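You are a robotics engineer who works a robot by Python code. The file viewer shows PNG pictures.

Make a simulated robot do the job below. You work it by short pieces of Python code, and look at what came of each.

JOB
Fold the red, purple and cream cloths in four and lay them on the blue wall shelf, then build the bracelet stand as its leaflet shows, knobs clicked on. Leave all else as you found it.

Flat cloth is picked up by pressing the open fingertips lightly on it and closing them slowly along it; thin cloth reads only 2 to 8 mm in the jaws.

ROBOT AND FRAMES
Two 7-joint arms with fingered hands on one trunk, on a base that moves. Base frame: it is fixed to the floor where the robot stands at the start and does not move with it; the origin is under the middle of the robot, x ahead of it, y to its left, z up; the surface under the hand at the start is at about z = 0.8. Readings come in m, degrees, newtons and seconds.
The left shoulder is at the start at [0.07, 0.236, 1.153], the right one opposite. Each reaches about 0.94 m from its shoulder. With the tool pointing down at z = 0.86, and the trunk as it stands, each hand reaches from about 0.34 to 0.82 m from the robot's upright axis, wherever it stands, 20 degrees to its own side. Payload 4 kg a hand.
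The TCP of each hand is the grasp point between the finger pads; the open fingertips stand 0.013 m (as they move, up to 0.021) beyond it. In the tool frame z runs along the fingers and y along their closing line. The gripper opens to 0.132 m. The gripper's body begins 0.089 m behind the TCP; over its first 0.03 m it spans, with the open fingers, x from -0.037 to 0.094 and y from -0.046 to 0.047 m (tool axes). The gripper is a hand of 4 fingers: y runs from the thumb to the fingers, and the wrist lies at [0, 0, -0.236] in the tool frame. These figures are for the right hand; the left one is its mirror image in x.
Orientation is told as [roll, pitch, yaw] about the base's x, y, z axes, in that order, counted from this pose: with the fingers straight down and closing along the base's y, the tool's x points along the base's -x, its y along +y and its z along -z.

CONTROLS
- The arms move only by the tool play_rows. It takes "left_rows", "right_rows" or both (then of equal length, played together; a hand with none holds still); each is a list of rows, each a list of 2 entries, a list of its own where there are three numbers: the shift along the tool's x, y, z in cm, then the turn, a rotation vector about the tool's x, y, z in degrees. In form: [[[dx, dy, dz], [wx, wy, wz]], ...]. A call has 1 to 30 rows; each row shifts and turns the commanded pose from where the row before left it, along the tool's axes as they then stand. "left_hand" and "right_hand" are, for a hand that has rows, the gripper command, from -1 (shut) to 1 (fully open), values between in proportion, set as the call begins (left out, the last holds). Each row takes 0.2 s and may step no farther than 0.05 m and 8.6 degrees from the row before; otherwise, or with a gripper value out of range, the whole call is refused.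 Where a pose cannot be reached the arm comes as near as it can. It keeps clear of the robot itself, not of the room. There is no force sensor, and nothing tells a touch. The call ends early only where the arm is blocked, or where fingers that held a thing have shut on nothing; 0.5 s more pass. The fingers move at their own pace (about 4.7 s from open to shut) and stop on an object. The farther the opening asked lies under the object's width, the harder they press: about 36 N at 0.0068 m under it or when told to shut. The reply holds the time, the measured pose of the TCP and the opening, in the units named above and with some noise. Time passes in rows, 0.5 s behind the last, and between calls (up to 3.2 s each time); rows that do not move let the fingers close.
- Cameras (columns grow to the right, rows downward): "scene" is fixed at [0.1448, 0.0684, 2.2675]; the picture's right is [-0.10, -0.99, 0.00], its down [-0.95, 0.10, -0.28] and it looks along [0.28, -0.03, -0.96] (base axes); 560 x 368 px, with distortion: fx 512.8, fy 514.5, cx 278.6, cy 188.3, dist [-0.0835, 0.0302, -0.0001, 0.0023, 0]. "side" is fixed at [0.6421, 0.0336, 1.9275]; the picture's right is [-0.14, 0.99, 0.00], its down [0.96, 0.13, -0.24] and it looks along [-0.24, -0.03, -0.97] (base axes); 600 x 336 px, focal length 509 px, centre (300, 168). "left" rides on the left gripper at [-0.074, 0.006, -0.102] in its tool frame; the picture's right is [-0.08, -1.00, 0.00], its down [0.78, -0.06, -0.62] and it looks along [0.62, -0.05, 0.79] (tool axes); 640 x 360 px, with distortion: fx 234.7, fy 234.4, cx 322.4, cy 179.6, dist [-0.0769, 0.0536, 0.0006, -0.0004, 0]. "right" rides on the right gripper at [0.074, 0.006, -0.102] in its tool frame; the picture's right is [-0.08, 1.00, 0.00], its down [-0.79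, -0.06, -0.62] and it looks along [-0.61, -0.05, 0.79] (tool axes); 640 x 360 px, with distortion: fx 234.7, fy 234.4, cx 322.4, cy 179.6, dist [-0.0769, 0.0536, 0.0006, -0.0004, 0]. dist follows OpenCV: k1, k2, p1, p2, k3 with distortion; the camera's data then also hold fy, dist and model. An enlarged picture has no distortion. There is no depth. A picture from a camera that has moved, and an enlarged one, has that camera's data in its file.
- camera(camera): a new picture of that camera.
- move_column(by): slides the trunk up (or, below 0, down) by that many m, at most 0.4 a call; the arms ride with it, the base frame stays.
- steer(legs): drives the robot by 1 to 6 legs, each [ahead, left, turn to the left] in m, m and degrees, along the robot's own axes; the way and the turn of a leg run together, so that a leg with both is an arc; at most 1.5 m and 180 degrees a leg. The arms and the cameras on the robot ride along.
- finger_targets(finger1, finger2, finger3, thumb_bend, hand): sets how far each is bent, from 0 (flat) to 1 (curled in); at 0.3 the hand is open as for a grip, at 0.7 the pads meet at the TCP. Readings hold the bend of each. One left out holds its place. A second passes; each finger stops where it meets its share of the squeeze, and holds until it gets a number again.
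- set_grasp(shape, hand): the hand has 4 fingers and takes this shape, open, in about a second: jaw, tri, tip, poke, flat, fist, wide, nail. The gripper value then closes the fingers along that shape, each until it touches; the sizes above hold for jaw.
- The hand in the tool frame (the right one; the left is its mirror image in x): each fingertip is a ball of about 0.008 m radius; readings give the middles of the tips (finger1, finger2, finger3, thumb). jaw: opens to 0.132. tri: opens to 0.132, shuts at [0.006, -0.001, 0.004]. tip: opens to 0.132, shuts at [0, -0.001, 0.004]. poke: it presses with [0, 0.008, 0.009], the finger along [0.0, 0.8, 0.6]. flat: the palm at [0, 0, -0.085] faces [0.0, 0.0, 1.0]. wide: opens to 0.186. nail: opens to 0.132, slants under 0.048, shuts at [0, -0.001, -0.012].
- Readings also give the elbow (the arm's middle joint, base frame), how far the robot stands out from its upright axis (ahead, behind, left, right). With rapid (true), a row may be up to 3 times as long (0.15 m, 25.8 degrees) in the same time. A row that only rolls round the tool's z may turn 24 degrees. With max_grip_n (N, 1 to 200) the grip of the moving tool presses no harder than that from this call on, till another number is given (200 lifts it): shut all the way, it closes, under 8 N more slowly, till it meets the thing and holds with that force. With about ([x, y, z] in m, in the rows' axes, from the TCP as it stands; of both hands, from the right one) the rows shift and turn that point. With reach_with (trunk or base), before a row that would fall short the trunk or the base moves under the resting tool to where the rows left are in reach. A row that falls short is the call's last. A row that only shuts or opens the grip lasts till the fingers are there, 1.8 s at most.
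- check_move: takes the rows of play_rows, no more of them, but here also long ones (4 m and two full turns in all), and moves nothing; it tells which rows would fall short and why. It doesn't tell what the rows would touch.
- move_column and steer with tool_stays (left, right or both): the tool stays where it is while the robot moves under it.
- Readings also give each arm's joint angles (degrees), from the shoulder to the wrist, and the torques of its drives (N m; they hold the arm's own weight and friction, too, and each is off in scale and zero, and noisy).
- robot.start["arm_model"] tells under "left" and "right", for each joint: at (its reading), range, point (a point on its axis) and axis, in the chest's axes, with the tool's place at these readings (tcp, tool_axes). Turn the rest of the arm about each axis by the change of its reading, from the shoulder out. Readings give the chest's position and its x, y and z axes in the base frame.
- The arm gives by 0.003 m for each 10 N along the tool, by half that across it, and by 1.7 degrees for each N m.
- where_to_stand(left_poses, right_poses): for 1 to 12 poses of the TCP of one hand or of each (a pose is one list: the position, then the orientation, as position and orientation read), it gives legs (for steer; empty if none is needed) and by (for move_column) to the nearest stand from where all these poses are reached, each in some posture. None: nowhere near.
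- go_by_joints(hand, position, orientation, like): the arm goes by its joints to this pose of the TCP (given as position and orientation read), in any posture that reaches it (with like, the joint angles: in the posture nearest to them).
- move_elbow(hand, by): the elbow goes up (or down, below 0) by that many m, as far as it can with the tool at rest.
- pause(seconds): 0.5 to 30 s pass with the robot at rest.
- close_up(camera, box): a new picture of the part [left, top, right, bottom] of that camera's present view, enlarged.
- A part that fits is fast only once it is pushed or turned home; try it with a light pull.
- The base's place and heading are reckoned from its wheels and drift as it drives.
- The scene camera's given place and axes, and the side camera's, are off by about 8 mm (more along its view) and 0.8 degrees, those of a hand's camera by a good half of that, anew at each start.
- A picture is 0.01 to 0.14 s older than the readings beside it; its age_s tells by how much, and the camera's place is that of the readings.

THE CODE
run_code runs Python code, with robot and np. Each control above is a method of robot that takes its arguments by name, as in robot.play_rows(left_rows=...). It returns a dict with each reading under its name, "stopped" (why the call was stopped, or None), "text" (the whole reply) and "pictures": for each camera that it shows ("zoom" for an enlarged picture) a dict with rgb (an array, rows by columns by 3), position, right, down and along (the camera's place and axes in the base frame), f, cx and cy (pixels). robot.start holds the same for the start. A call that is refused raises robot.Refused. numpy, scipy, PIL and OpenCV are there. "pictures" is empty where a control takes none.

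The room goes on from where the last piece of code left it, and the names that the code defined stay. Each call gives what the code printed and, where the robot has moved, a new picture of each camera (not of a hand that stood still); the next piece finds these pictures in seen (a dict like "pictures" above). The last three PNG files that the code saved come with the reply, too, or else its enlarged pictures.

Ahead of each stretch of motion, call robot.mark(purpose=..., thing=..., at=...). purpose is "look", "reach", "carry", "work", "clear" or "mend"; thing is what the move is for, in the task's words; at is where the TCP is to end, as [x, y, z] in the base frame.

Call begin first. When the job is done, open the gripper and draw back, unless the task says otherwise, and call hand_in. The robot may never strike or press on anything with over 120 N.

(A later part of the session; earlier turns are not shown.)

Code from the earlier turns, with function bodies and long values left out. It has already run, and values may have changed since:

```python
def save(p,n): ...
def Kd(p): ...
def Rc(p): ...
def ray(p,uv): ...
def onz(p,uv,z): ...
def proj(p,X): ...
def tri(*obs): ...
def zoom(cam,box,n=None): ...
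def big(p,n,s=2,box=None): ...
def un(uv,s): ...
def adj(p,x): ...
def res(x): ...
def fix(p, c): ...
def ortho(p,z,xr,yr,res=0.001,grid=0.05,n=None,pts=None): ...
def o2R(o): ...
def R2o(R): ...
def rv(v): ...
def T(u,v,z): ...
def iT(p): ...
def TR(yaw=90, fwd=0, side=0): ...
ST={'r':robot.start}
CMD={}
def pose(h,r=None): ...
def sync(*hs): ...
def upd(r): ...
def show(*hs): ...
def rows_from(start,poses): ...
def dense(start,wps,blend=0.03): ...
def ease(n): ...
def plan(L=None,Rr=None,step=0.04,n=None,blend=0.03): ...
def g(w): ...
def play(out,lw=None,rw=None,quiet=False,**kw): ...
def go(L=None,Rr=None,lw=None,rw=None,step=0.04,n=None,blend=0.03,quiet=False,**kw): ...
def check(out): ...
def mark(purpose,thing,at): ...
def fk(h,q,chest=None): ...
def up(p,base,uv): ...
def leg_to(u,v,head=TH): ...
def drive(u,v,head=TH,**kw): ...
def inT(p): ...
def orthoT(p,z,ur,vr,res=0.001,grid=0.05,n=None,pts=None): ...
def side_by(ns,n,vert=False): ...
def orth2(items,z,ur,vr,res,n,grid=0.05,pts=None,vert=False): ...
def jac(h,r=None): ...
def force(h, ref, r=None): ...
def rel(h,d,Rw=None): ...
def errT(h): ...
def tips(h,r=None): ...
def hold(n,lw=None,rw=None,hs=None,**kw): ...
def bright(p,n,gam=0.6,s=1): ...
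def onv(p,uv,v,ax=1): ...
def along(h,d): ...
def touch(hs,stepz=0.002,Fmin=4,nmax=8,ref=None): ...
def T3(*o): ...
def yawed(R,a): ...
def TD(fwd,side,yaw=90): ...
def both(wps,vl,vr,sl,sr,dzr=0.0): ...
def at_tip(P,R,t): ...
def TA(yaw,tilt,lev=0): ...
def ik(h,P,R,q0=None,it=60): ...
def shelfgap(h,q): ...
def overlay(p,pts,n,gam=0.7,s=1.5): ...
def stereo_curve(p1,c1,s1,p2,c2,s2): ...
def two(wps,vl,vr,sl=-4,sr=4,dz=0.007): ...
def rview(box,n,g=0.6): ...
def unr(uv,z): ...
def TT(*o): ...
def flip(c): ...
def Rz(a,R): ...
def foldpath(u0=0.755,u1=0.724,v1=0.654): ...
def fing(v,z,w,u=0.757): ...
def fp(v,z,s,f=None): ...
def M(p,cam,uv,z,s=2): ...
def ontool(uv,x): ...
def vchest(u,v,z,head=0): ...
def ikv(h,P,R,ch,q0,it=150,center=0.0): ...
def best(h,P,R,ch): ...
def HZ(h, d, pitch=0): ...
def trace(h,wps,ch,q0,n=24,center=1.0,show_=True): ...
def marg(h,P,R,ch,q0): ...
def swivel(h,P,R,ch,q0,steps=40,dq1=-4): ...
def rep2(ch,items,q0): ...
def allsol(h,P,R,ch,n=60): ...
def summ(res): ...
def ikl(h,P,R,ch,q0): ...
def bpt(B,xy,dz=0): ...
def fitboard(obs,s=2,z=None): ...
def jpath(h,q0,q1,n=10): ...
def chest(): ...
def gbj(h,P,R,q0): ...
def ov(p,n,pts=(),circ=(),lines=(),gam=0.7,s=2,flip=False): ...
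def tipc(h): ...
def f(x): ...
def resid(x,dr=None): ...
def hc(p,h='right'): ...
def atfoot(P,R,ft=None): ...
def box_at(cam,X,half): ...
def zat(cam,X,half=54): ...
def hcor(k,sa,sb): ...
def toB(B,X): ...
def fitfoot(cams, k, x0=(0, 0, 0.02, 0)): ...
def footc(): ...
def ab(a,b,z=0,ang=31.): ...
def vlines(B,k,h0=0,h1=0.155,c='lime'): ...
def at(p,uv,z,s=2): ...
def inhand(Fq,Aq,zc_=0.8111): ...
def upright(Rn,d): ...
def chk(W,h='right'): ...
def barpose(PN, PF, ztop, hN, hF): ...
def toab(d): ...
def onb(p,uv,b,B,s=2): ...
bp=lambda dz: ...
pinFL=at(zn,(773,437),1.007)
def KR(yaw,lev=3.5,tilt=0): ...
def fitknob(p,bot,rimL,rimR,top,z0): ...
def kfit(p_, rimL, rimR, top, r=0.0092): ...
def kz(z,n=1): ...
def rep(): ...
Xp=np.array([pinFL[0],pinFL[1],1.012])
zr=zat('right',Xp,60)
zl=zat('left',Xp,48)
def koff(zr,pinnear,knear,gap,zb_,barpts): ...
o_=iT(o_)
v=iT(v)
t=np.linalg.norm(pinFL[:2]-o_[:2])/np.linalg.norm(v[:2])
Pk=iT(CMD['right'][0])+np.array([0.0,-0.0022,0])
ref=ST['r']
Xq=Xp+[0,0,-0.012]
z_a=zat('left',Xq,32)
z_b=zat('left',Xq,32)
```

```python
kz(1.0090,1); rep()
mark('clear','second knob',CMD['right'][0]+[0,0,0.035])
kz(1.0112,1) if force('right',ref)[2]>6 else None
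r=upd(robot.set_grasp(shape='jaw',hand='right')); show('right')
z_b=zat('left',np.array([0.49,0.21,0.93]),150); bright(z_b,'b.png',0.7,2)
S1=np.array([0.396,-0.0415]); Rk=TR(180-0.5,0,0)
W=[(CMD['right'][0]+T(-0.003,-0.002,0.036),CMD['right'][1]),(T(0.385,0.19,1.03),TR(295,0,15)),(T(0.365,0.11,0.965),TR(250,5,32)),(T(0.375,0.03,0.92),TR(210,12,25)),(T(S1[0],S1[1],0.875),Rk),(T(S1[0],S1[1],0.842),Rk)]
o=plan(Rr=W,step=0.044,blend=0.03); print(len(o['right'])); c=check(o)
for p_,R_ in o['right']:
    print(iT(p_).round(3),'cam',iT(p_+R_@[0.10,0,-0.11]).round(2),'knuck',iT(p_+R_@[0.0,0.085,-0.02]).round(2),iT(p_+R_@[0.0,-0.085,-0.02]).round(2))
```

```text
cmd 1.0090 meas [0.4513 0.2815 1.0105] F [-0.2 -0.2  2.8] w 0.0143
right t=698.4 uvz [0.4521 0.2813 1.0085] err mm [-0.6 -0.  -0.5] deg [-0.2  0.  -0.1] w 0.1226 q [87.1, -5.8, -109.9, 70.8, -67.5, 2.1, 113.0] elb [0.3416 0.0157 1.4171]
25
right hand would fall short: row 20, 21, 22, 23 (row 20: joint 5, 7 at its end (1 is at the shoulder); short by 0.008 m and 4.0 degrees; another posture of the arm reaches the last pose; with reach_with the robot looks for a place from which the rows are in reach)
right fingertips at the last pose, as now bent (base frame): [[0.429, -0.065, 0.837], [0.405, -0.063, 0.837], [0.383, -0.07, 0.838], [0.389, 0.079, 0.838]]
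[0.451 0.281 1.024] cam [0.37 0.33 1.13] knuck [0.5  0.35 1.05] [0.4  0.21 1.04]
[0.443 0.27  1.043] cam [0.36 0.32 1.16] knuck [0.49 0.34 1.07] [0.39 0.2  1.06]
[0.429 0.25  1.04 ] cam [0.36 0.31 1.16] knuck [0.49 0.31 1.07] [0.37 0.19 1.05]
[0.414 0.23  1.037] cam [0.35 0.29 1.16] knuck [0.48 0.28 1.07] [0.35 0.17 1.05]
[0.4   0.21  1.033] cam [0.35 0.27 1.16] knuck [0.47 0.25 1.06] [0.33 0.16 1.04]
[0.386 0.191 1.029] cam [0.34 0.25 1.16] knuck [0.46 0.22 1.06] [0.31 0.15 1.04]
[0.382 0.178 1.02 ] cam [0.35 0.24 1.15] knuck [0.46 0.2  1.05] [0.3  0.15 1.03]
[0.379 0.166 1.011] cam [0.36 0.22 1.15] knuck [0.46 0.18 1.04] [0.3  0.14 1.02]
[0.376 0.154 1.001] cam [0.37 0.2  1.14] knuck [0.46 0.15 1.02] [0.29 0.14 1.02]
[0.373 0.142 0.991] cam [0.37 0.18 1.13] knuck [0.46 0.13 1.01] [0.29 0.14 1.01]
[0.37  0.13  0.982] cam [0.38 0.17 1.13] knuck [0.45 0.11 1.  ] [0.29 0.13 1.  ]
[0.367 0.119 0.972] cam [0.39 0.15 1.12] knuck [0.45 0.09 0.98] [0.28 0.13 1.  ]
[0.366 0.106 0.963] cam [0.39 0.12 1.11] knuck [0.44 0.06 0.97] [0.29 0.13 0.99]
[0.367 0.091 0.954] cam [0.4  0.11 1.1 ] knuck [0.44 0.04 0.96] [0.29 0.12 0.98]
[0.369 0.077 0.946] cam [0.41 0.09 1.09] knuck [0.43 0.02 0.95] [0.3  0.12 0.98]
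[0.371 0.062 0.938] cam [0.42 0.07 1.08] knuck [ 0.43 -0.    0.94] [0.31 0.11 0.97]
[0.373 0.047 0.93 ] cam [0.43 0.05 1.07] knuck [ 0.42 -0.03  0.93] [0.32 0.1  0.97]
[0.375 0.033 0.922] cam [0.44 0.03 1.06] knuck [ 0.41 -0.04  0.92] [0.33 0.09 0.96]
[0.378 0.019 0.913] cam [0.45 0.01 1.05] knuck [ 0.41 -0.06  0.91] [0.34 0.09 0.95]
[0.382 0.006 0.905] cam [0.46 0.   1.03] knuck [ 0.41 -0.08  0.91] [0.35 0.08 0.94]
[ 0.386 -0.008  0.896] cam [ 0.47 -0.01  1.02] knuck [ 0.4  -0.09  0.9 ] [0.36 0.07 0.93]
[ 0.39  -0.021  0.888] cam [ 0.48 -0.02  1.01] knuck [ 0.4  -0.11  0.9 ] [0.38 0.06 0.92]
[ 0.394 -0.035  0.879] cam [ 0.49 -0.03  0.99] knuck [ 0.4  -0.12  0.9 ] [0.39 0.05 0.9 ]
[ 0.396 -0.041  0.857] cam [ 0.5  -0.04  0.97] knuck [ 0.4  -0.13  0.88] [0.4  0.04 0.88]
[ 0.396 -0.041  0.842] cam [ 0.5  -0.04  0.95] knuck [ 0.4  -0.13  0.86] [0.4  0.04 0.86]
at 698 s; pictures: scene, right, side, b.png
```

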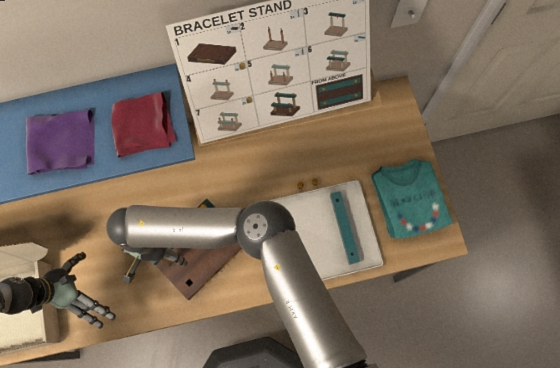

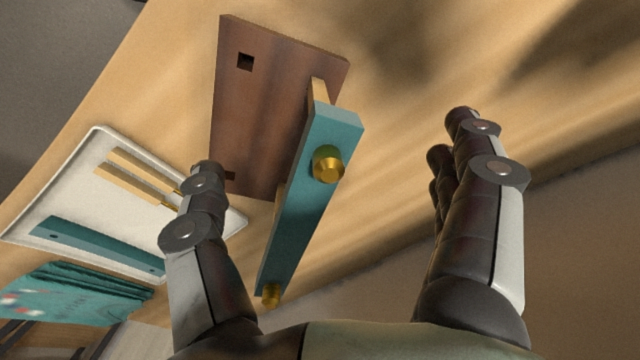

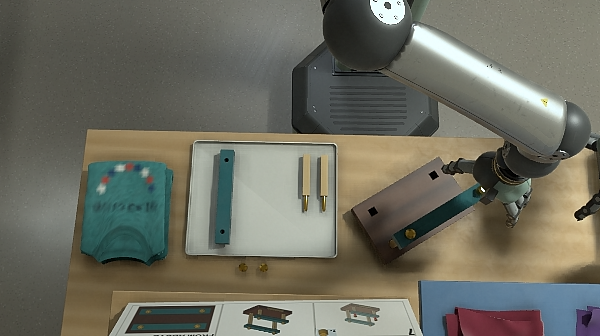

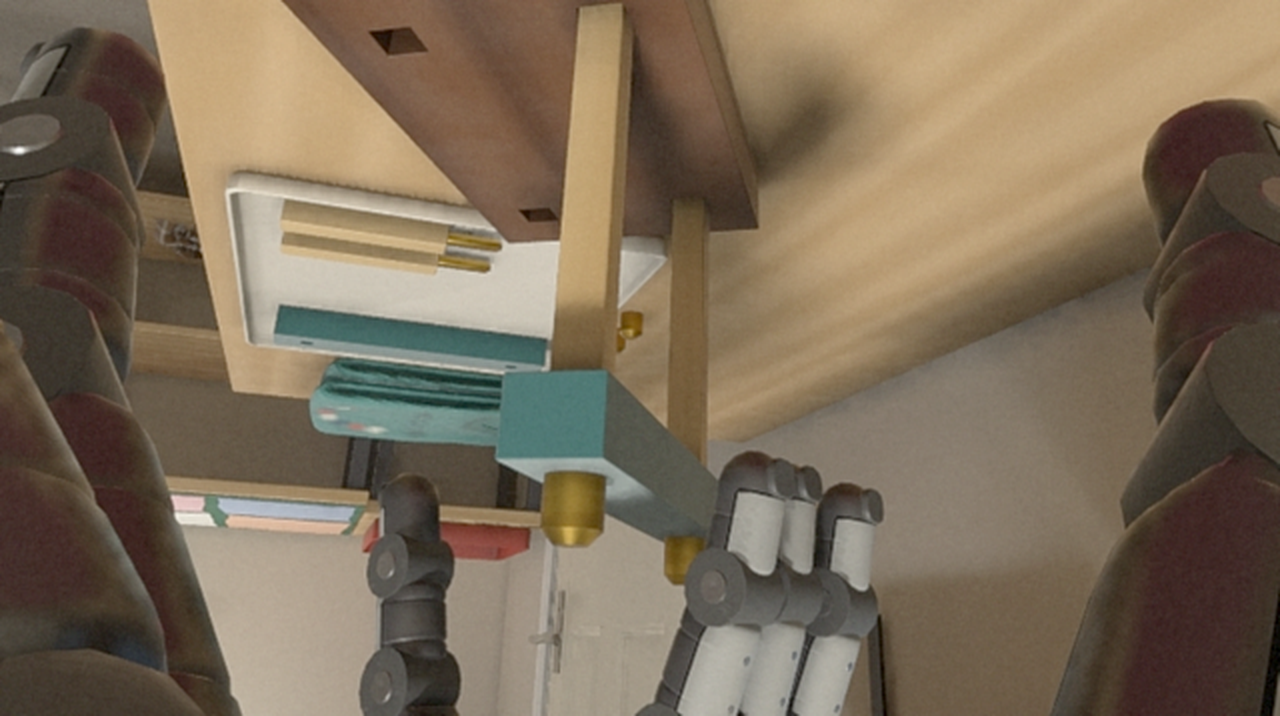

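```python
def tryW(W,step=0.044):
    o=plan(Rr=W,step=step,blend=0.03); ps=o['right']; n=len(ps)
    idx=np.unique(np.round(np.linspace(0,n-1,min(n,30))).astype(int))
    r=robot.check_move(right_rows=rows_from(CMD['right'],[ps[i] for i in idx])); print(n,r['text'][:170].replace('\n',' | ')); return o
up=(CMD['right'][0]+T(-0.003,-0.002,0.036),CMD['right'][1]); end=[(T(S1[0],S1[1],0.875),Rk),(T(S1[0],S1[1],0.842),Rk)]
C={}
C['a']=[up,(T(0.385,0.19,1.03),TR(295,0,20)),(T(0.375,0.14,0.96),TR(250,10,45)),(T(0.385,0.08,0.92),HZ('right',30,35))]+end
C['b']=[up,(T(0.385,0.19,1.03),TR(295,0,20)),(T(0.375,0.14,0.96),TR(250,20,35)),(T(0.385,0.06,0.91),TR(205,35,15))]+end
C['c']=[up,(T(0.385,0.19,1.03),TR(295,0,15)),(T(0.375,0.12,0.96),TR(255,10,40)),(T(0.385,0.04,0.90),TR(215,20,35))]+end
C['d']=[up,(T(0.385,0.19,1.03),TR(295,0,15)),(T(0.375,0.10,0.96),TR(250,25,20)),(T(0.385,0.02,0.90),TR(205,35,5))]+end
C['e']=[up,(T(0.385,0.19,1.03),TR(295,0,20)),(T(0.375,0.15,0.95),TR(250,10,50)),(T(0.385,0.11,0.92),HZ('right',35,15)),(T(0.39,0.02,0.90),HZ('right',14,50))]+end
O={k:(print(k,end=' '),tryW(v))[1] for k,v in C.items()}
```

```text
a 29 right hand would fall short: row 26 (row 26: joint 5, 7 at its end (1 is at the shoulder); short by 0.006 m and 3.0 degrees; another posture of the arm reaches the last p
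b 26 right hand would fall short: row 23 (row 23: joint 5, 7 at its end (1 is at the shoulder); short by 0.007 m and 3.0 degrees; another posture of the arm reaches the last p
c 26 right hand would fall short: row 23, 24 (row 23: joint 5, 7 at its end (1 is at the shoulder); short by 0.012 m and 7.0 degrees; another posture of the arm reaches the la
d 26 right hand would fall short: row 23 (row 23: joint 5, 7 at its end (1 is at the shoulder); short by 0.004 m and 3.0 degrees; another posture of the arm reaches the last p
e 32 every row is in reach | right fingertips at the last pose, as now bent (base frame): [[0.429, -0.064, 0.837], [0.405, -0.063, 0.837], [0.383, -0.07, 0.838], [0.389, 0.079,
at 698 s; pictures: scene, side
```

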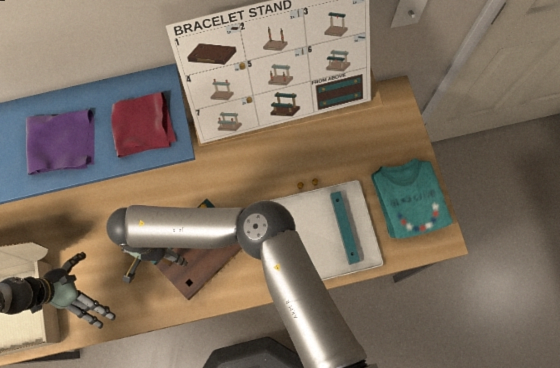

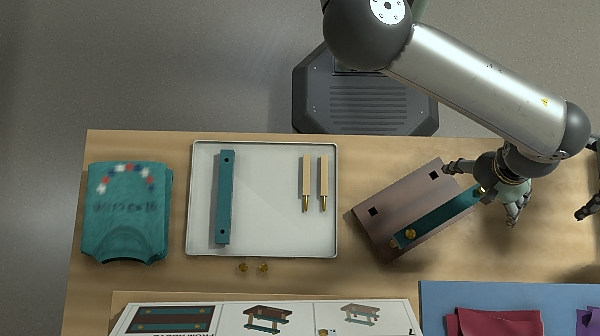

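```python
ps=O['e']['right']; idx=np.round(np.linspace(1,len(ps)-1,22)).astype(int)
holeNL=np.array([0.3835,0.2420]); holeNR=np.array([0.4665,0.1050])
rest=[(T(S1[0],S1[1],0.819),Rk),(T(S1[0],S1[1],0.87),Rk),(T(0.385,0.06,0.915),HZ('right',14,45)),(T(0.376,0.17,0.925),HZ('right',26,5)),(T(0.376,0.238,0.913),HZ('right',28)),(T(0.376,0.238,0.87),HZ('right',28))]
r=robot.check_move(right_rows=rows_from(CMD['right'],[ps[i] for i in idx]+rest)); print(r['text'][:400])
for p_,R_ in ps:
    print(iT(p_).round(3),'cam',iT(p_+R_@[0.10,0,-0.11]).round(2),'knuck',iT(p_+R_@[0.0,0.085,-0.02]).round(2),iT(p_+R_@[0.0,-0.085,-0.02]).round(2),'wrist',iT(p_+R_@[0,0,-0.236]).round(2))
```

```text
every row is in reach
right fingertips at the last pose, as now bent (base frame): [[0.391, 0.224, 0.893], [0.389, 0.228, 0.87], [0.39, 0.224, 0.847], [0.306, 0.344, 0.87]]
[0.451 0.28  1.024] cam [0.37 0.33 1.13] knuck [0.5  0.35 1.05] [0.4  0.21 1.04] wrist [0.44 0.27 1.26]
[0.443 0.27  1.043] cam [0.36 0.32 1.16] knuck [0.49 0.34 1.07] [0.39 0.2  1.06] wrist [0.44 0.25 1.28]
[0.429 0.251 1.04 ] cam [0.36 0.3  1.16] knuck [0.49 0.31 1.07] [0.37 0.19 1.05] wrist [0.43 0.22 1.27]
[0.415 0.232 1.037] cam [0.35 0.29 1.16] knuck [0.48 0.28 1.07] [0.35 0.18 1.05] wrist [0.42 0.18 1.27]
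[0.401 0.213 1.034] cam [0.35 0.26 1.16] knuck [0.47 0.25 1.06] [0.33 0.16 1.04] wrist [0.4  0.15 1.26]
[0.388 0.194 1.03 ] cam [0.34 0.24 1.16] knuck [0.46 0.22 1.06] [0.31 0.15 1.04] wrist [0.39 0.12 1.25]
[0.384 0.186 1.021] cam [0.35 0.23 1.16] knuck [0.46 0.2  1.05] [0.3  0.15 1.03] wrist [0.38 0.09 1.24]
[0.383 0.18  1.011] cam [0.36 0.21 1.15] knuck [0.47 0.19 1.04] [0.3  0.15 1.02] wrist [0.38 0.07 1.22]
[0.381 0.175 1.   ] cam [0.37 0.2  1.15] knuck [0.47 0.17 1.02] [0.3  0.16 1.01] wrist [0.38 0.05 1.2 ]
[0.38  0.17  0.989] cam [0.37 0.19 1.14] knuck [0.46 0.16 1.01] [0.29 0.16 1.  ] wrist [0.37 0.03 1.18]
[0.379 0.164 0.979] cam [0.38 0.17 1.13] knuck [0.46 0.14 0.99] [0.29 0.16 0.99] wrist [0.36 0.01 1.16]
[0.377 0.159 0.968] cam [0.38 0.15 1.12] knuck [0.46 0.13 0.98] [0.29 0.16 0.99] wrist [ 0.35 -0.    1.14]
[0.376 0.154 0.958] cam [0.39 0.14 1.1 ] knuck [0.45 0.12 0.96] [0.29 0.16 0.98] wrist [ 0.34 -0.02  1.12]
[0.376 0.148 0.948] cam [0.39 0.12 1.09] knuck [0.45 0.1  0.95] [0.29 0.16 0.97] wrist [ 0.33 -0.03  1.09]
[0.377 0.141 0.943] cam [0.37 0.11 1.09] knuck [0.45 0.09 0.95] [0.3  0.17 0.96] wrist [ 0.3  -0.04  1.08]
[0.379 0.134 0.938] cam [0.36 0.09 1.08] knuck [0.44 0.07 0.94] [0.3  0.17 0.95] wrist [ 0.27 -0.04  1.06]
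[0.381 0.128 0.933] cam [0.35 0.08 1.07] knuck [0.44 0.06 0.94] [0.3  0.17 0.95] wrist [ 0.25 -0.04  1.04]
[0.382 0.121 0.928] cam [0.34 0.07 1.06] knuck [0.43 0.05 0.93] [0.31 0.17 0.94] wrist [ 0.23 -0.03  1.02]
[0.384 0.114 0.923] cam [0.33 0.07 1.05] knuck [0.42 0.04 0.93] [0.32 0.17 0.93] wrist [ 0.21 -0.03  1.  ]
[0.385 0.101 0.918] cam [0.33 0.06 1.05] knuck [0.42 0.02 0.92] [0.32 0.16 0.93] wrist [ 0.2  -0.02  0.99]
[0.386 0.085 0.914] cam [0.34 0.05 1.05] knuck [0.41 0.   0.92] [0.33 0.15 0.92] wrist [ 0.2  -0.02  1.01]
[0.387 0.068 0.911] cam [0.35 0.05 1.05] knuck [ 0.41 -0.02  0.92] [0.34 0.14 0.92] wrist [ 0.21 -0.02  1.03]
[0.388 0.051 0.907] cam [0.37 0.04 1.05] knuck [ 0.4  -0.03  0.92] [0.34 0.12 0.92] wrist [ 0.22 -0.02  1.05]
[0.389 0.035 0.903] cam [0.38 0.03 1.05] knuck [ 0.4  -0.05  0.92] [0.35 0.11 0.92] wrist [ 0.23 -0.02  1.07]
[0.39  0.019 0.899] cam [0.4  0.02 1.05] knuck [ 0.4  -0.07  0.91] [0.36 0.1  0.92] wrist [ 0.25 -0.02  1.08]
[0.391 0.008 0.895] cam [0.42 0.01 1.04] knuck [ 0.4  -0.08  0.91] [0.36 0.09 0.91] wrist [ 0.27 -0.02  1.09]
[ 0.392 -0.003  0.891] cam [0.44 0.   1.03] knuck [ 0.4  -0.09  0.91] [0.37 0.08 0.91] wrist [ 0.29 -0.02  1.1 ]
[ 0.393 -0.014  0.886] cam [ 0.45 -0.01  1.02] knuck [ 0.4 -0.1  0.9] [0.38 0.07 0.91] wrist [ 0.32 -0.03  1.11]
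[ 0.394 -0.025  0.882] cam [ 0.47 -0.02  1.01] knuck [ 0.4  -0.11  0.9 ] [0.39 0.06 0.9 ] wrist [ 0.35 -0.03  1.11]
[ 0.395 -0.036  0.877] cam [ 0.49 -0.04  0.99] knuck [ 0.4  -0.12  0.9 ] [0.39 0.05 0.9 ] wrist [ 0.38 -0.04  1.11]
[ 0.396 -0.041  0.857] cam [ 0.5  -0.04  0.97] knuck [ 0.4  -0.13  0.88] [0.4  0.04 0.88] wrist [ 0.4  -0.04  1.09]
[ 0.396 -0.041  0.842] cam [ 0.5  -0.04  0.95] knuck [ 0.4  -0.13  0.86] [0.4  0.04 0.86] wrist [ 0.4  -0.04  1.08]
at 698 s; pictures: scene, side
```

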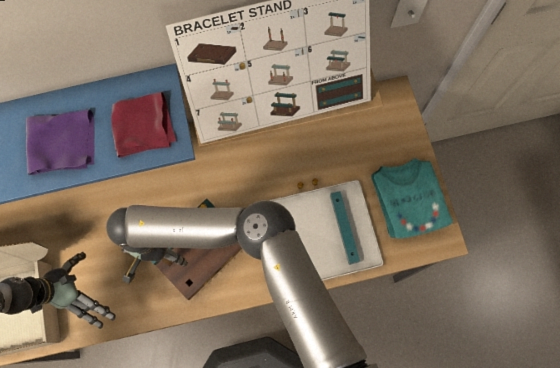

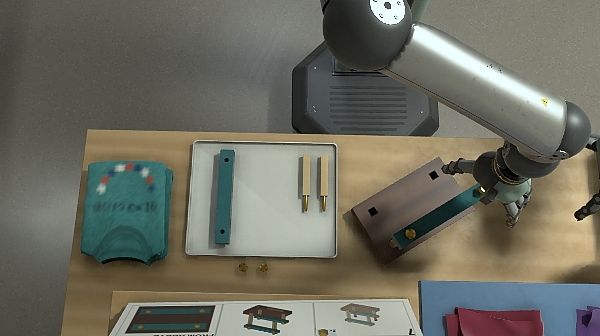

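```python
mark('reach','first short post',T(S1[0],S1[1],0.842))
o=plan(Rr=C['e'],n=30,blend=0.03); c=check(o)
if 'every row' in str(c):
    play(o,rw=0.020)
    zr=zat('right',np.array([0.39,-0.04,0.8188]),130); bright(zr,'a.png',0.7,2); print(tips('right'))
```

```text
right hand would fall short: row 28 (row 28: joint 5, 7 at its end (1 is at the shoulder); short by 0.012 m and 8.0 degrees; another posture of the arm reaches the last pose; with reach_with the robot looks for a place from which the rows are in reach)
right fingertips at the last pose, as now bent (base frame): [[0.429, -0.065, 0.837], [0.405, -0.063, 0.837], [0.383, -0.07, 0.838], [0.389, 0.079, 0.838]]
at 698 s; pictures: scene, side
```

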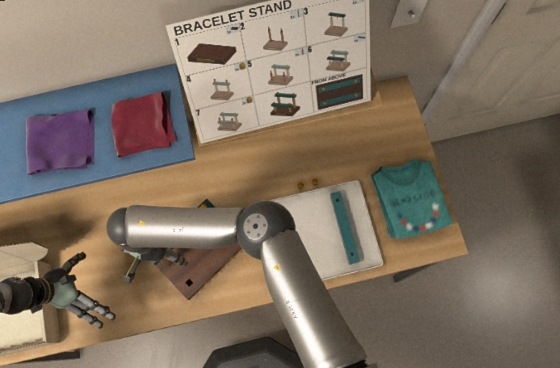

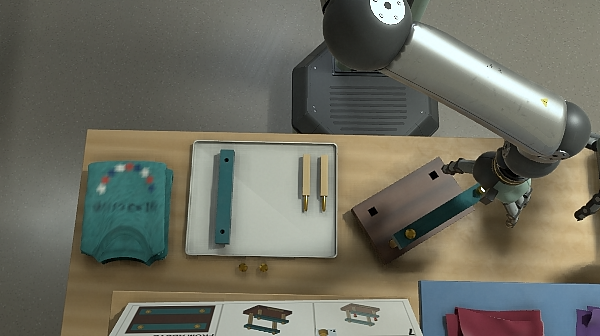

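```python
qn=np.array(ST['r']['right_joint angles']); ch=chest()
q1,e,m,_=ikv('right',T(S1[0],S1[1],0.885),Rk,ch,[11,1,0,89,5,-100,86]); print(q1.round(),e,m)
for Ps,Rs in [((0.385,0.19,1.035),TR(295,0,20)),((0.37,0.15,0.96),TR(255,10,45)),((0.385,0.10,0.92),HZ('right',35,15))]:
    q0=qn.copy()
    for p_,R_ in plan(Rr=[up]+[w for w in C['e'][1:4] if iT(w[0])[1]>Ps[1]+0.011]+[(T(*Ps),Rs)],step=0.04)['right']:
        q0,e,m,_=ikv('right',p_,R_,ch,q0)
    print('start',Ps,q0.round(),round(e,4),m); jpath('right',q0,q1)
```

```text
[  1.   1.  -2.  98.   6. -99.  87.] 3.722978336757756e-07 16.306575390452906
start (0.385, 0.19, 1.035) [ 80.  29. -99. 107. -59.  -7. 139.] 0.0 24.54505954284658
   0.0 tcp [0.38 0.19 1.04] z [ 0.   0.3 -0.9] cam [0.35 0.23 1.17] j5 [0.39 0.08 1.33] elb [ 0.32 -0.18  1.39]
   0.1 tcp [0.41 0.27 1.07] z [ 0.1  0.5 -0.8] cam [0.35 0.29 1.2 ] j5 [0.39 0.1  1.33] elb [ 0.31 -0.17  1.35]
   0.2 tcp [0.44 0.33 1.11] z [ 0.3  0.7 -0.7] cam [0.37 0.33 1.23] j5 [0.39 0.12 1.32] elb [ 0.3  -0.15  1.31]
   0.3 tcp [0.48 0.36 1.15] z [ 0.4  0.7 -0.6] cam [0.4  0.35 1.27] j5 [0.39 0.12 1.32] elb [ 0.29 -0.14  1.27]
   0.4 tcp [0.53 0.35 1.18] z [ 0.6  0.6 -0.5] cam [0.45 0.34 1.3 ] j5 [0.39 0.12 1.31] elb [ 0.27 -0.12  1.23]
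   0.5 tcp [0.57 0.31 1.19] z [ 0.7  0.5 -0.5] cam [0.49 0.31 1.3 ] j5 [0.39 0.11 1.29] elb [ 0.24 -0.11  1.2 ]
   0.6 tcp [0.6  0.24 1.16] z [ 0.8  0.3 -0.5] cam [0.54 0.26 1.29] j5 [0.39 0.09 1.27] elb [ 0.21 -0.1   1.17]
   0.7 tcp [0.61 0.16 1.11] z [ 0.7  0.2 -0.7] cam [0.57 0.19 1.24] j5 [0.39 0.06 1.24] elb [ 0.17 -0.08  1.14]
   0.8 tcp [0.57 0.08 1.03] z [ 0.6  0.  -0.8] cam [0.58 0.11 1.17] j5 [0.38 0.03 1.2 ] elb [ 0.13 -0.07  1.12]
   0.9 tcp [0.5  0.01 0.95] z [ 0.3 -0.  -1. ] cam [0.55 0.03 1.09] j5 [ 0.36 -0.    1.16] elb [ 0.08 -0.06  1.11]
   1.0 tcp [ 0.4  -0.04  0.89] z [ 0.  0. -1.] cam [ 0.49 -0.04  0.99] j5 [ 0.32 -0.04  1.11] elb [ 0.04 -0.05  1.1 ]
start (0.37, 0.15, 0.96) [ 54.  51. -95. 109. -22.  -7. 146.] 0.0 25.75106214313874
   0.0 tcp [0.37 0.15 0.96] z [ 0.2  0.7 -0.7] cam [0.37 0.13 1.1 ] j5 [ 0.32 -0.07  1.17] elb [ 0.2  -0.29  1.3 ]
   0.1 tcp [0.43 0.19 0.99] z [ 0.3  0.7 -0.6] cam [0.4  0.17 1.13] j5 [ 0.33 -0.04  1.18] elb [ 0.2  -0.27  1.27]
   0.2 tcp [0.48 0.21 1.02] z [ 0.5  0.6 -0.6] cam [0.43 0.2  1.16] j5 [ 0.34 -0.01  1.19] elb [ 0.2  -0.25  1.24]
   0.3 tcp [0.52 0.22 1.05] z [ 0.6  0.6 -0.5] cam [0.47 0.21 1.18] j5 [0.35 0.01 1.19] elb [ 0.19 -0.23  1.22]
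   0.4 tcp [0.56 0.2  1.07] z [ 0.7  0.4 -0.5] cam [0.5 0.2 1.2] j5 [0.35 0.02 1.2 ] elb [ 0.18 -0.2   1.19]
   0.5 tcp [0.58 0.17 1.07] z [ 0.8  0.3 -0.6] cam [0.53 0.18 1.21] j5 [0.36 0.03 1.2 ] elb [ 0.17 -0.18  1.17]
   0.6 tcp [0.59 0.12 1.06] z [ 0.8  0.1 -0.6] cam [0.56 0.14 1.2 ] j5 [0.36 0.03 1.19] elb [ 0.15 -0.15  1.15]
   0.7 tcp [0.58 0.07 1.03] z [ 0.7  0.  -0.7] cam [0.57 0.1  1.17] j5 [0.36 0.02 1.18] elb [ 0.12 -0.12  1.13]
   0.8 tcp [0.54 0.02 0.98] z [ 0.5 -0.1 -0.9] cam [0.56 0.05 1.12] j5 [0.36 0.   1.17] elb [ 0.1  -0.1   1.11]
   0.9 tcp [ 0.48 -0.02  0.93] z [ 0.3 -0.1 -1. ] cam [ 0.54 -0.    1.06] j5 [ 0.34 -0.02  1.14] elb [ 0.07 -0.07  1.1 ]
   1.0 tcp [ 0.4  -0.04  0.89] z [ 0.  0. -1.] cam [ 0.49 -0.04  0.99] j5 [ 0.32 -0.04  1.11] elb [ 0.04 -0.05  1.1 ]
start (0.385, 0.1, 0.92) [ 17.  46. -91.  97.  44.  -1. 130.] 0.0 40.49579118650438
   0.0 tcp [0.38 0.1  0.92] z [ 0.8  0.6 -0.3] cam [0.32 0.05 1.04] j5 [ 0.14 -0.08  1.  ] elb [ 0.08 -0.27  1.19]
   0.1 tcp [0.43 0.11 0.93] z [ 0.8  0.4 -0.3] cam [0.36 0.08 1.05] j5 [ 0.17 -0.04  1.01] elb [ 0.08 -0.25  1.18]
   0.2 tcp [0.47 0.11 0.93] z [ 0.9  0.3 -0.4] cam [0.4  0.09 1.06] j5 [ 0.2  -0.01  1.03] elb [ 0.08 -0.23  1.16]
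   0.3 tcp [0.5  0.1  0.94] z [ 0.9  0.2 -0.4] cam [0.44 0.09 1.07] j5 [0.23 0.01 1.04] elb [ 0.08 -0.21  1.15]
   0.4 tcp [0.52 0.08 0.94] z [ 0.8  0.1 -0.5] cam [0.48 0.09 1.07] j5 [0.25 0.02 1.06] elb [ 0.08 -0.19  1.14]
   0.5 tcp [0.53 0.06 0.94] z [ 0.8  0.  -0.6] cam [0.5  0.08 1.08] j5 [0.28 0.03 1.08] elb [ 0.07 -0.16  1.12]
   0.6 tcp [0.53 0.04 0.93] z [ 0.7 -0.1 -0.7] cam [0.52 0.06 1.07] j5 [0.3  0.03 1.09] elb [ 0.07 -0.14  1.12]
   0.7 tcp [0.51 0.01 0.92] z [ 0.5 -0.1 -0.8] cam [0.53 0.03 1.06] j5 [0.31 0.02 1.11] elb [ 0.06 -0.12  1.11]
   0.8 tcp [ 0.48 -0.01  0.91] z [ 0.4 -0.1 -0.9] cam [0.53 0.01 1.04] j5 [0.32 0.   1.11] elb [ 0.06 -0.09  1.1 ]
   0.9 tcp [ 0.45 -0.03  0.9 ] z [ 0.2 -0.1 -1. ] cam [ 0.51 -0.02  1.02] j5 [ 0.32 -0.02  1.11] elb [ 0.05 -0.07  1.1 ]
   1.0 tcp [ 0.4  -0.04  0.89] z [ 0.  0. -1.] cam [ 0.49 -0.04  0.99] j5 [ 0.32 -0.04  1.11] elb [ 0.04 -0.05  1.1 ]
at 698 s; pictures: none, as the robot has not moved
```

```python
def exact(W,n):
    o=plan(Rr=W,n=n,blend=0.03)
    try: r=robot.check_move(right_rows=rows_from(CMD['right'],o['right'])); t=r['text'][:110]
    except robot.Refused as e: t=str(e)[:100]
    rows=np.array(rows_from(CMD['right'],o['right'])); print(n,np.linalg.norm(rows[:,0],axis=1).max().round(1),np.linalg.norm(rows[:,1],axis=1).max().round(1),t.replace('\n',' | ')); return o
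head=[up,(T(0.385,0.19,1.03),TR(295,0,20))]
V={}
for i,(m1,m2) in enumerate([(TR(250,10,40),HZ('right',5,45)),(TR(250,20,30),HZ('right',-5,50)),(TR(245,25,30),HZ('right',0,35)),(TR(245,15,40),HZ('right',15,30)),(TR(240,30,20),HZ('right',-10,55))]):
    for P2 in [(0.385,0.04,0.90),(0.40,0.02,0.89)]:
        W=head+[(T(0.375,0.12,0.95),m1),(T(*P2),m2)]+end
        print(i,P2,end=' '); V[i,P2]=exact(W,30)
```

```text
0 (0.385, 0.04, 0.9) 30 2.3 7.2 every row is in reach | right fingertips at the last pose, as now bent (base frame): [[0.429, -0.064, 0.836], [0
0 (0.4, 0.02, 0.89) 30 2.3 7.2 every row is in reach | right fingertips at the last pose, as now bent (base frame): [[0.429, -0.064, 0.837], [0
1 (0.385, 0.04, 0.9) 30 2.3 7.2 every row is in reach | right fingertips at the last pose, as now bent (base frame): [[0.429, -0.065, 0.837], [0
1 (0.4, 0.02, 0.89) 30 2.3 7.2 every row is in reach | right fingertips at the last pose, as now bent (base frame): [[0.429, -0.064, 0.837], [0
2 (0.385, 0.04, 0.9) 30 2.4 7.6 every row is in reach | right fingertips at the last pose, as now bent (base frame): [[0.429, -0.065, 0.837], [0
2 (0.4, 0.02, 0.89) 30 2.4 7.6 every row is in reach | right fingertips at the last pose, as now bent (base frame): [[0.429, -0.065, 0.837], [0
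3 (0.385, 0.04, 0.9) 30 2.4 7.5 right hand would fall short: row 28 (row 28: joint 5, 7 at its end (1 is at the shoulder); short by 0.01 m and
3 (0.4, 0.02, 0.89) 30 2.4 7.5 right hand would fall short: row 28 (row 28: joint 5, 7 at its end (1 is at the shoulder); short by 0.007 m an
4 (0.385, 0.04, 0.9) 30 2.3 7.2 every row is in reach | right fingertips at the last pose, as now bent (base frame): [[0.429, -0.064, 0.837], [0
4 (0.4, 0.02, 0.89) 30 2.3 7.2 every row is in reach | right fingertips at the last pose, as now bent (base frame): [[0.429, -0.064, 0.837], [0
at 698 s; pictures: scene, side
```

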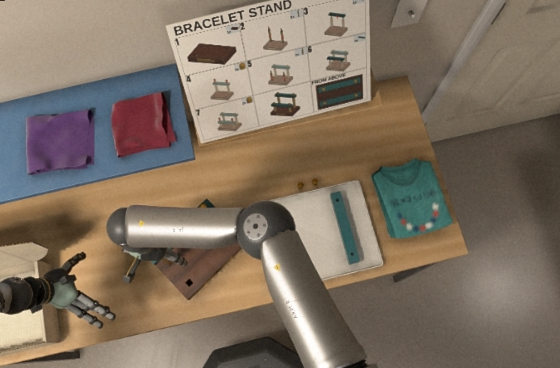

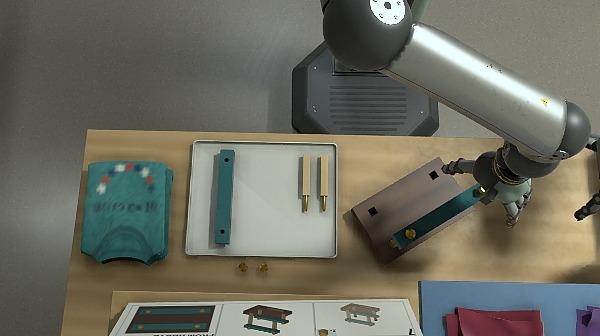

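```python
o=V[1,(0.385,0.04,0.90)]
print([ (iT(p_+R_@[0.03,0.085,-0.02])).round(2).tolist() for p_,R_ in o['right'][4:18:2]])
play(o,rw=0.020)
zr=zat('right',np.array([0.39,-0.04,0.8188]),130); bright(zr,'a.png',0.7,2); print(tips('right'))
```

```text
[[0.46, 0.28, 1.07], [0.45, 0.23, 1.06], [0.46, 0.19, 1.05], [0.46, 0.15, 1.02], [0.46, 0.11, 1.0], [0.45, 0.07, 0.98], [0.44, 0.03, 0.97]]
right t=705.6 uvz [ 0.3953 -0.0422  0.8432] err mm [-0.7 -0.7  1.2] deg [-0.2  0.1  0.1] w 0.0197 q [6.1, -0.9, 11.3, 85.4, -61.8, -92.5, 141.1] elb [ 0.0675 -0.0497  1.1029]
[[ 0.4187 -0.0597  0.8375]
 [ 0.3957 -0.0603  0.8387]
 [ 0.3725 -0.0586  0.8381]
 [ 0.3951 -0.0222  0.8399]]
at 706 s; pictures: scene, right, side, a.png
```

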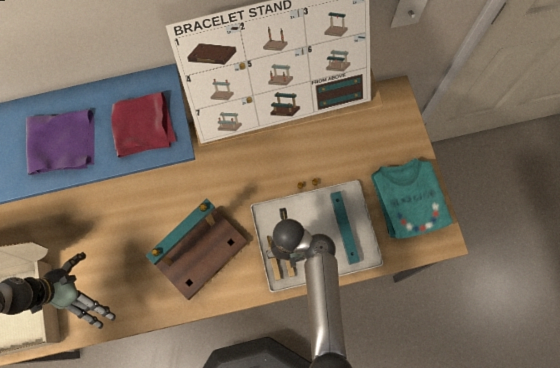

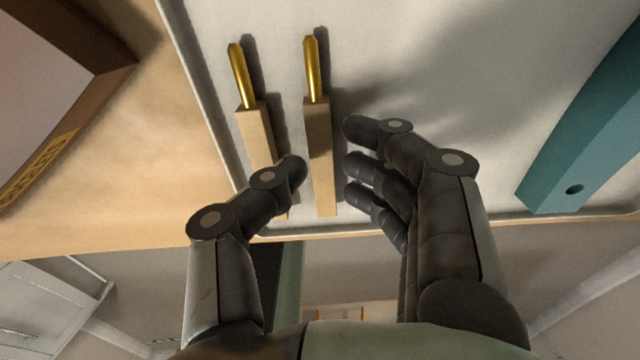

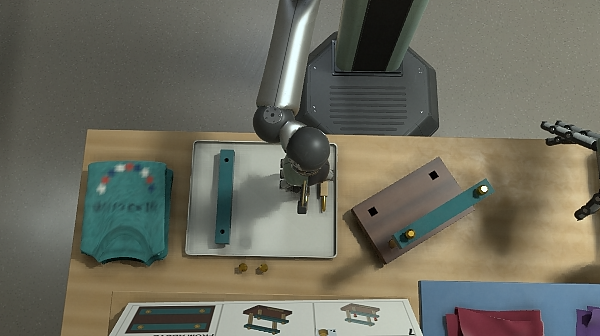

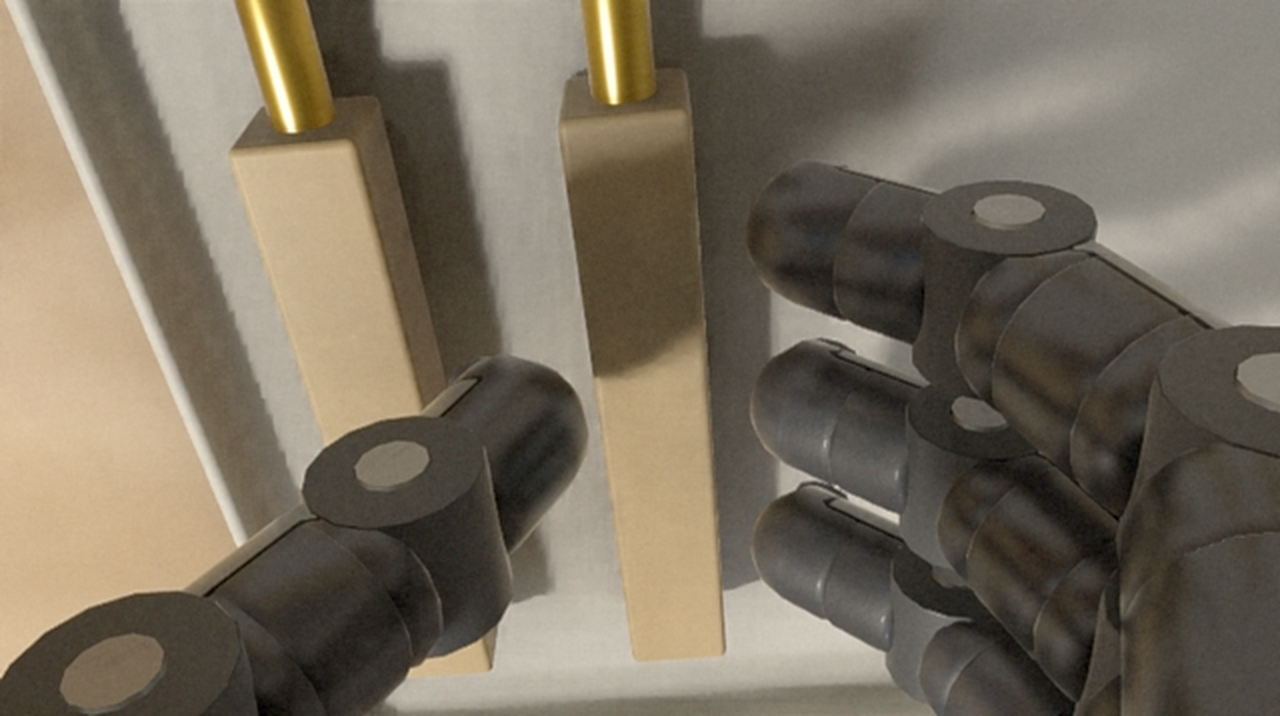

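```python
for z in (0.8188,0.821,0.823):
    a=(at(zr,(559,121),z)+at(zr,(691,110),z))/2;b=(at(zr,(633,661),z)+at(zr,(726,657),z))/2
    a2=(at(zr,(229,151),z)+at(zr,(357,141),z))/2
    print(z,a.round(4),b.round(4),np.linalg.norm(a-b).round(4),np.degrees(np.arctan2(*(a-b)[[1,0]])).round(2),'w',np.linalg.norm(at(zr,(559,121),z)-at(zr,(691,110),z)).round(4),'S2',a2.round(4),np.linalg.norm(a-a2).round(4))
```

```text
0.8188 [ 0.4255 -0.0392  0.8188] [ 0.3304 -0.039   0.8188] 0.0952 -0.1 w 0.0159 S2 [0.4252 0.0015 0.8188] 0.0407
0.821 [ 0.4263 -0.0393  0.821 ] [ 0.3327 -0.0392  0.821 ] 0.0936 -0.1 w 0.0156 S2 [0.426  0.0007 0.821 ] 0.04
0.823 [ 0.4271 -0.0394  0.823 ] [ 0.3349 -0.0393  0.823 ] 0.0922 -0.1 w 0.0154 S2 [ 0.4267 -0.      0.823 ] 0.0394
at 706 s; pictures: none, as the robot has not moved
```

```python
Rk=TR(180-0.1,0,0); P1=T(0.399,-0.0395,0.8195)
mark('reach','first short post',P1); ref=ST['r']
go(Rr=[(T(0.399,-0.0395,0.833),Rk),(P1,Rk)],n=3,blend=0.003); print(force('right',ref).round(1))
hold(2,rw=0,max_grip_n=30); print(force('right',ref).round(1))
zr=zat('right',np.array([0.39,-0.04,0.8188]),150); bright(zr,'a.png',0.7,2); print(tips('right'))
```

```text
right t=707.2 uvz [ 0.3986 -0.0403  0.8207] err mm [-0.4 -0.8  1.2] deg [-0.2  0.1 -0.3] w 0.0197 q [6.6, 3.9, 4.7, 81.1, -57.5, -86.3, 142.7] elb [ 0.0704 -0.0751  1.104 ]
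[-0.5  1.1  1.1]
right t=708.4 uvz [ 0.3985 -0.0402  0.8206] err mm [-0.5 -0.7  1.1] deg [-0.2  0.1 -0.3] w 0.0124 q [6.6, 3.9, 4.7, 81.1, -57.5, -86.3, 142.7] elb [ 0.0704 -0.0751  1.104 ]
[-1.1  2.1  0.8]
[[ 0.421  -0.0537  0.8157]
 [ 0.3986 -0.0529  0.8154]
 [ 0.3758 -0.0531  0.8162]
 [ 0.3986 -0.0272  0.8179]]
at 708 s; pictures: scene, right, side, a.png
```

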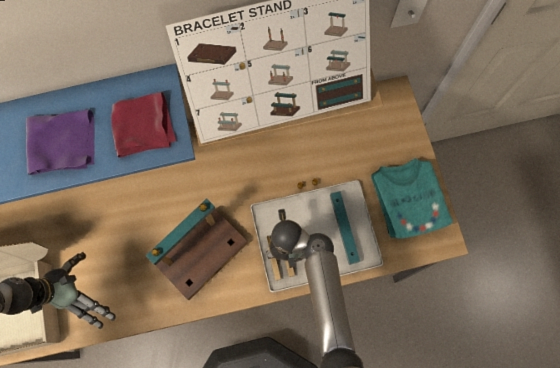

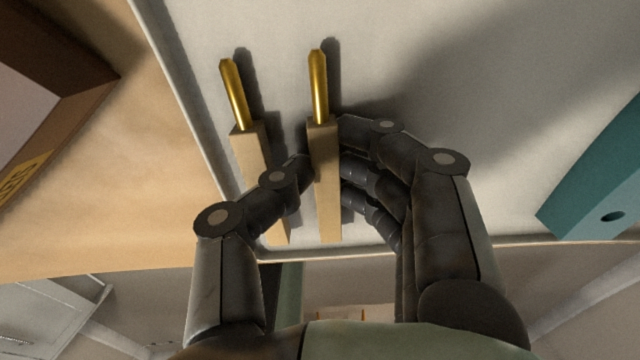

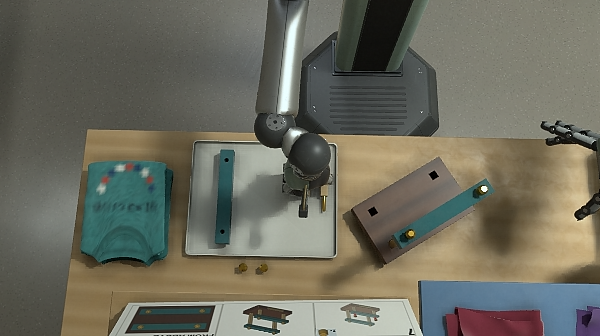

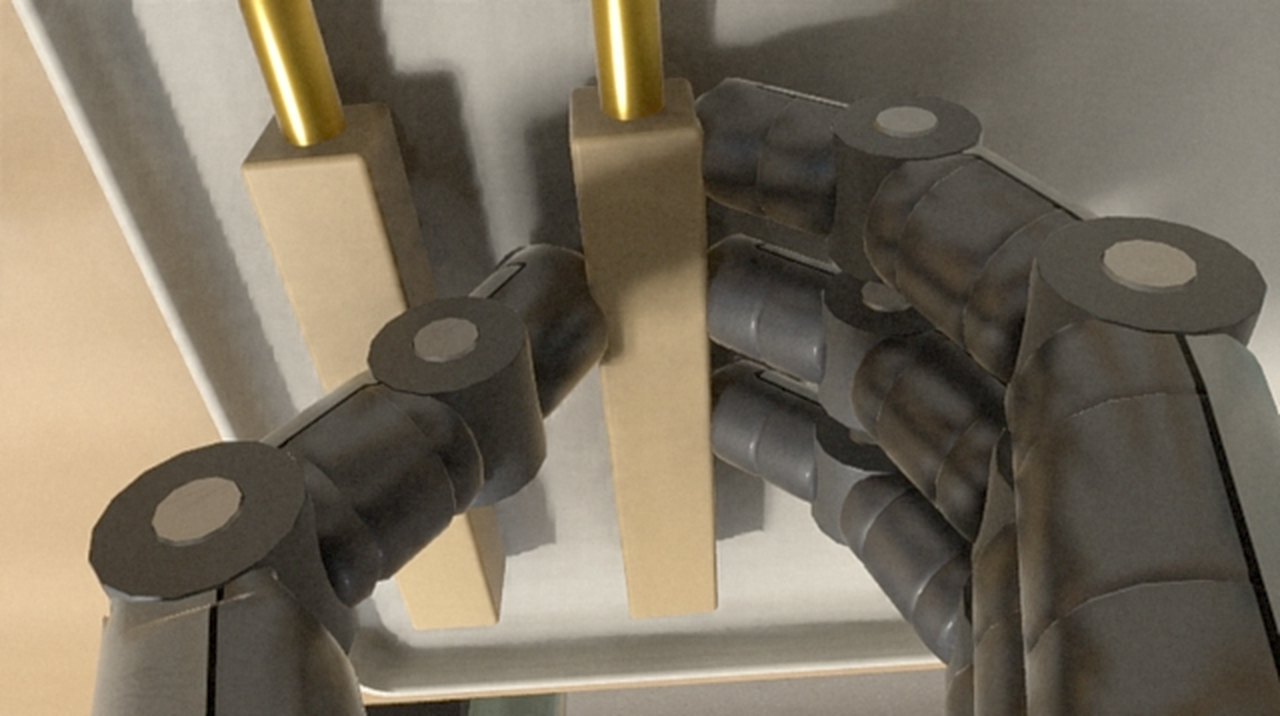

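```python
zt=0.8205
A=(at(zr,(570,141),zt)+at(zr,(703,126),zt))/2;F=(at(zr,(629,619),zt)+at(zr,(718,611),zt))/2
foot,d1=inhand(F,A,zt-0.0077); print(foot,d1,np.linalg.norm(A-F))
Rh=upright(HZ('right',28),d1)
tgt=atfoot([holeNL[0],holeNL[1],0.846],Rh); print(iT(tgt[0]))
mark('carry','first short post',tgt[0])
W=[(T(0.398,-0.038,0.868),Rk),(T(0.388,0.06,0.918),HZ('right',14,45)),(T(0.372,0.17,0.930),upright(HZ('right',26),d1)),(tgt[0]+[0,0,0.014],Rh),tgt]
o=plan(Rr=W,step=0.037); c=check(o)
print([iT(p_+R_@foot).round(3).tolist() for p_,R_ in o['right']])
if 'every row' in str(c):
    play(o)
    X=np.array([holeNL[0],holeNL[1],0.84])
    zr=zat('right',X,48); zl=zat('left',X,50)
    bright(zr,'a.png',0.7,2); bright(zl,'b.png',0.7,2)
```

```text
[-0.0671 -0.0005  0.0079] [ 1.      0.0059 -0.0017] 0.09419341448524375
[0.3767 0.2382 0.9131]
every row is in reach
right fingertips at the last pose, as now bent (base frame): [[0.356, 0.273, 0.937], [0.356, 0.274, 0.914], [0.356, 0.274, 0.891], [0.339, 0.295, 0.914]]
[[0.332, -0.038, 0.824], [0.331, -0.037, 0.851], [0.331, -0.027, 0.86], [0.331, -0.016, 0.86], [0.333, -0.004, 0.86], [0.335, 0.007, 0.86], [0.337, 0.019, 0.861], [0.341, 0.03, 0.862], [0.344, 0.042, 0.864], [0.348, 0.056, 0.864], [0.352, 0.071, 0.862], [0.356, 0.087, 0.86], [0.36, 0.103, 0.859], [0.365, 0.12, 0.859], [0.369, 0.137, 0.859], [0.374, 0.153, 0.861], [0.378, 0.173, 0.862], [0.381, 0.21, 0.861], [0.383, 0.236, 0.857], [0.384, 0.242, 0.846]]
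right t=712.9 uvz [0.3762 0.2373 0.914 ] err mm [-0.5 -0.9  0.9] deg [-0.  -0.3  0. ] w 0.0127 q [-3.4, 14.2, -64.6, 75.8, 40.5, 20.8, 110.0] elb [-0.0073 -0.107   1.1012]
at 713 s; pictures: scene, right, side, a.png, b.png
```

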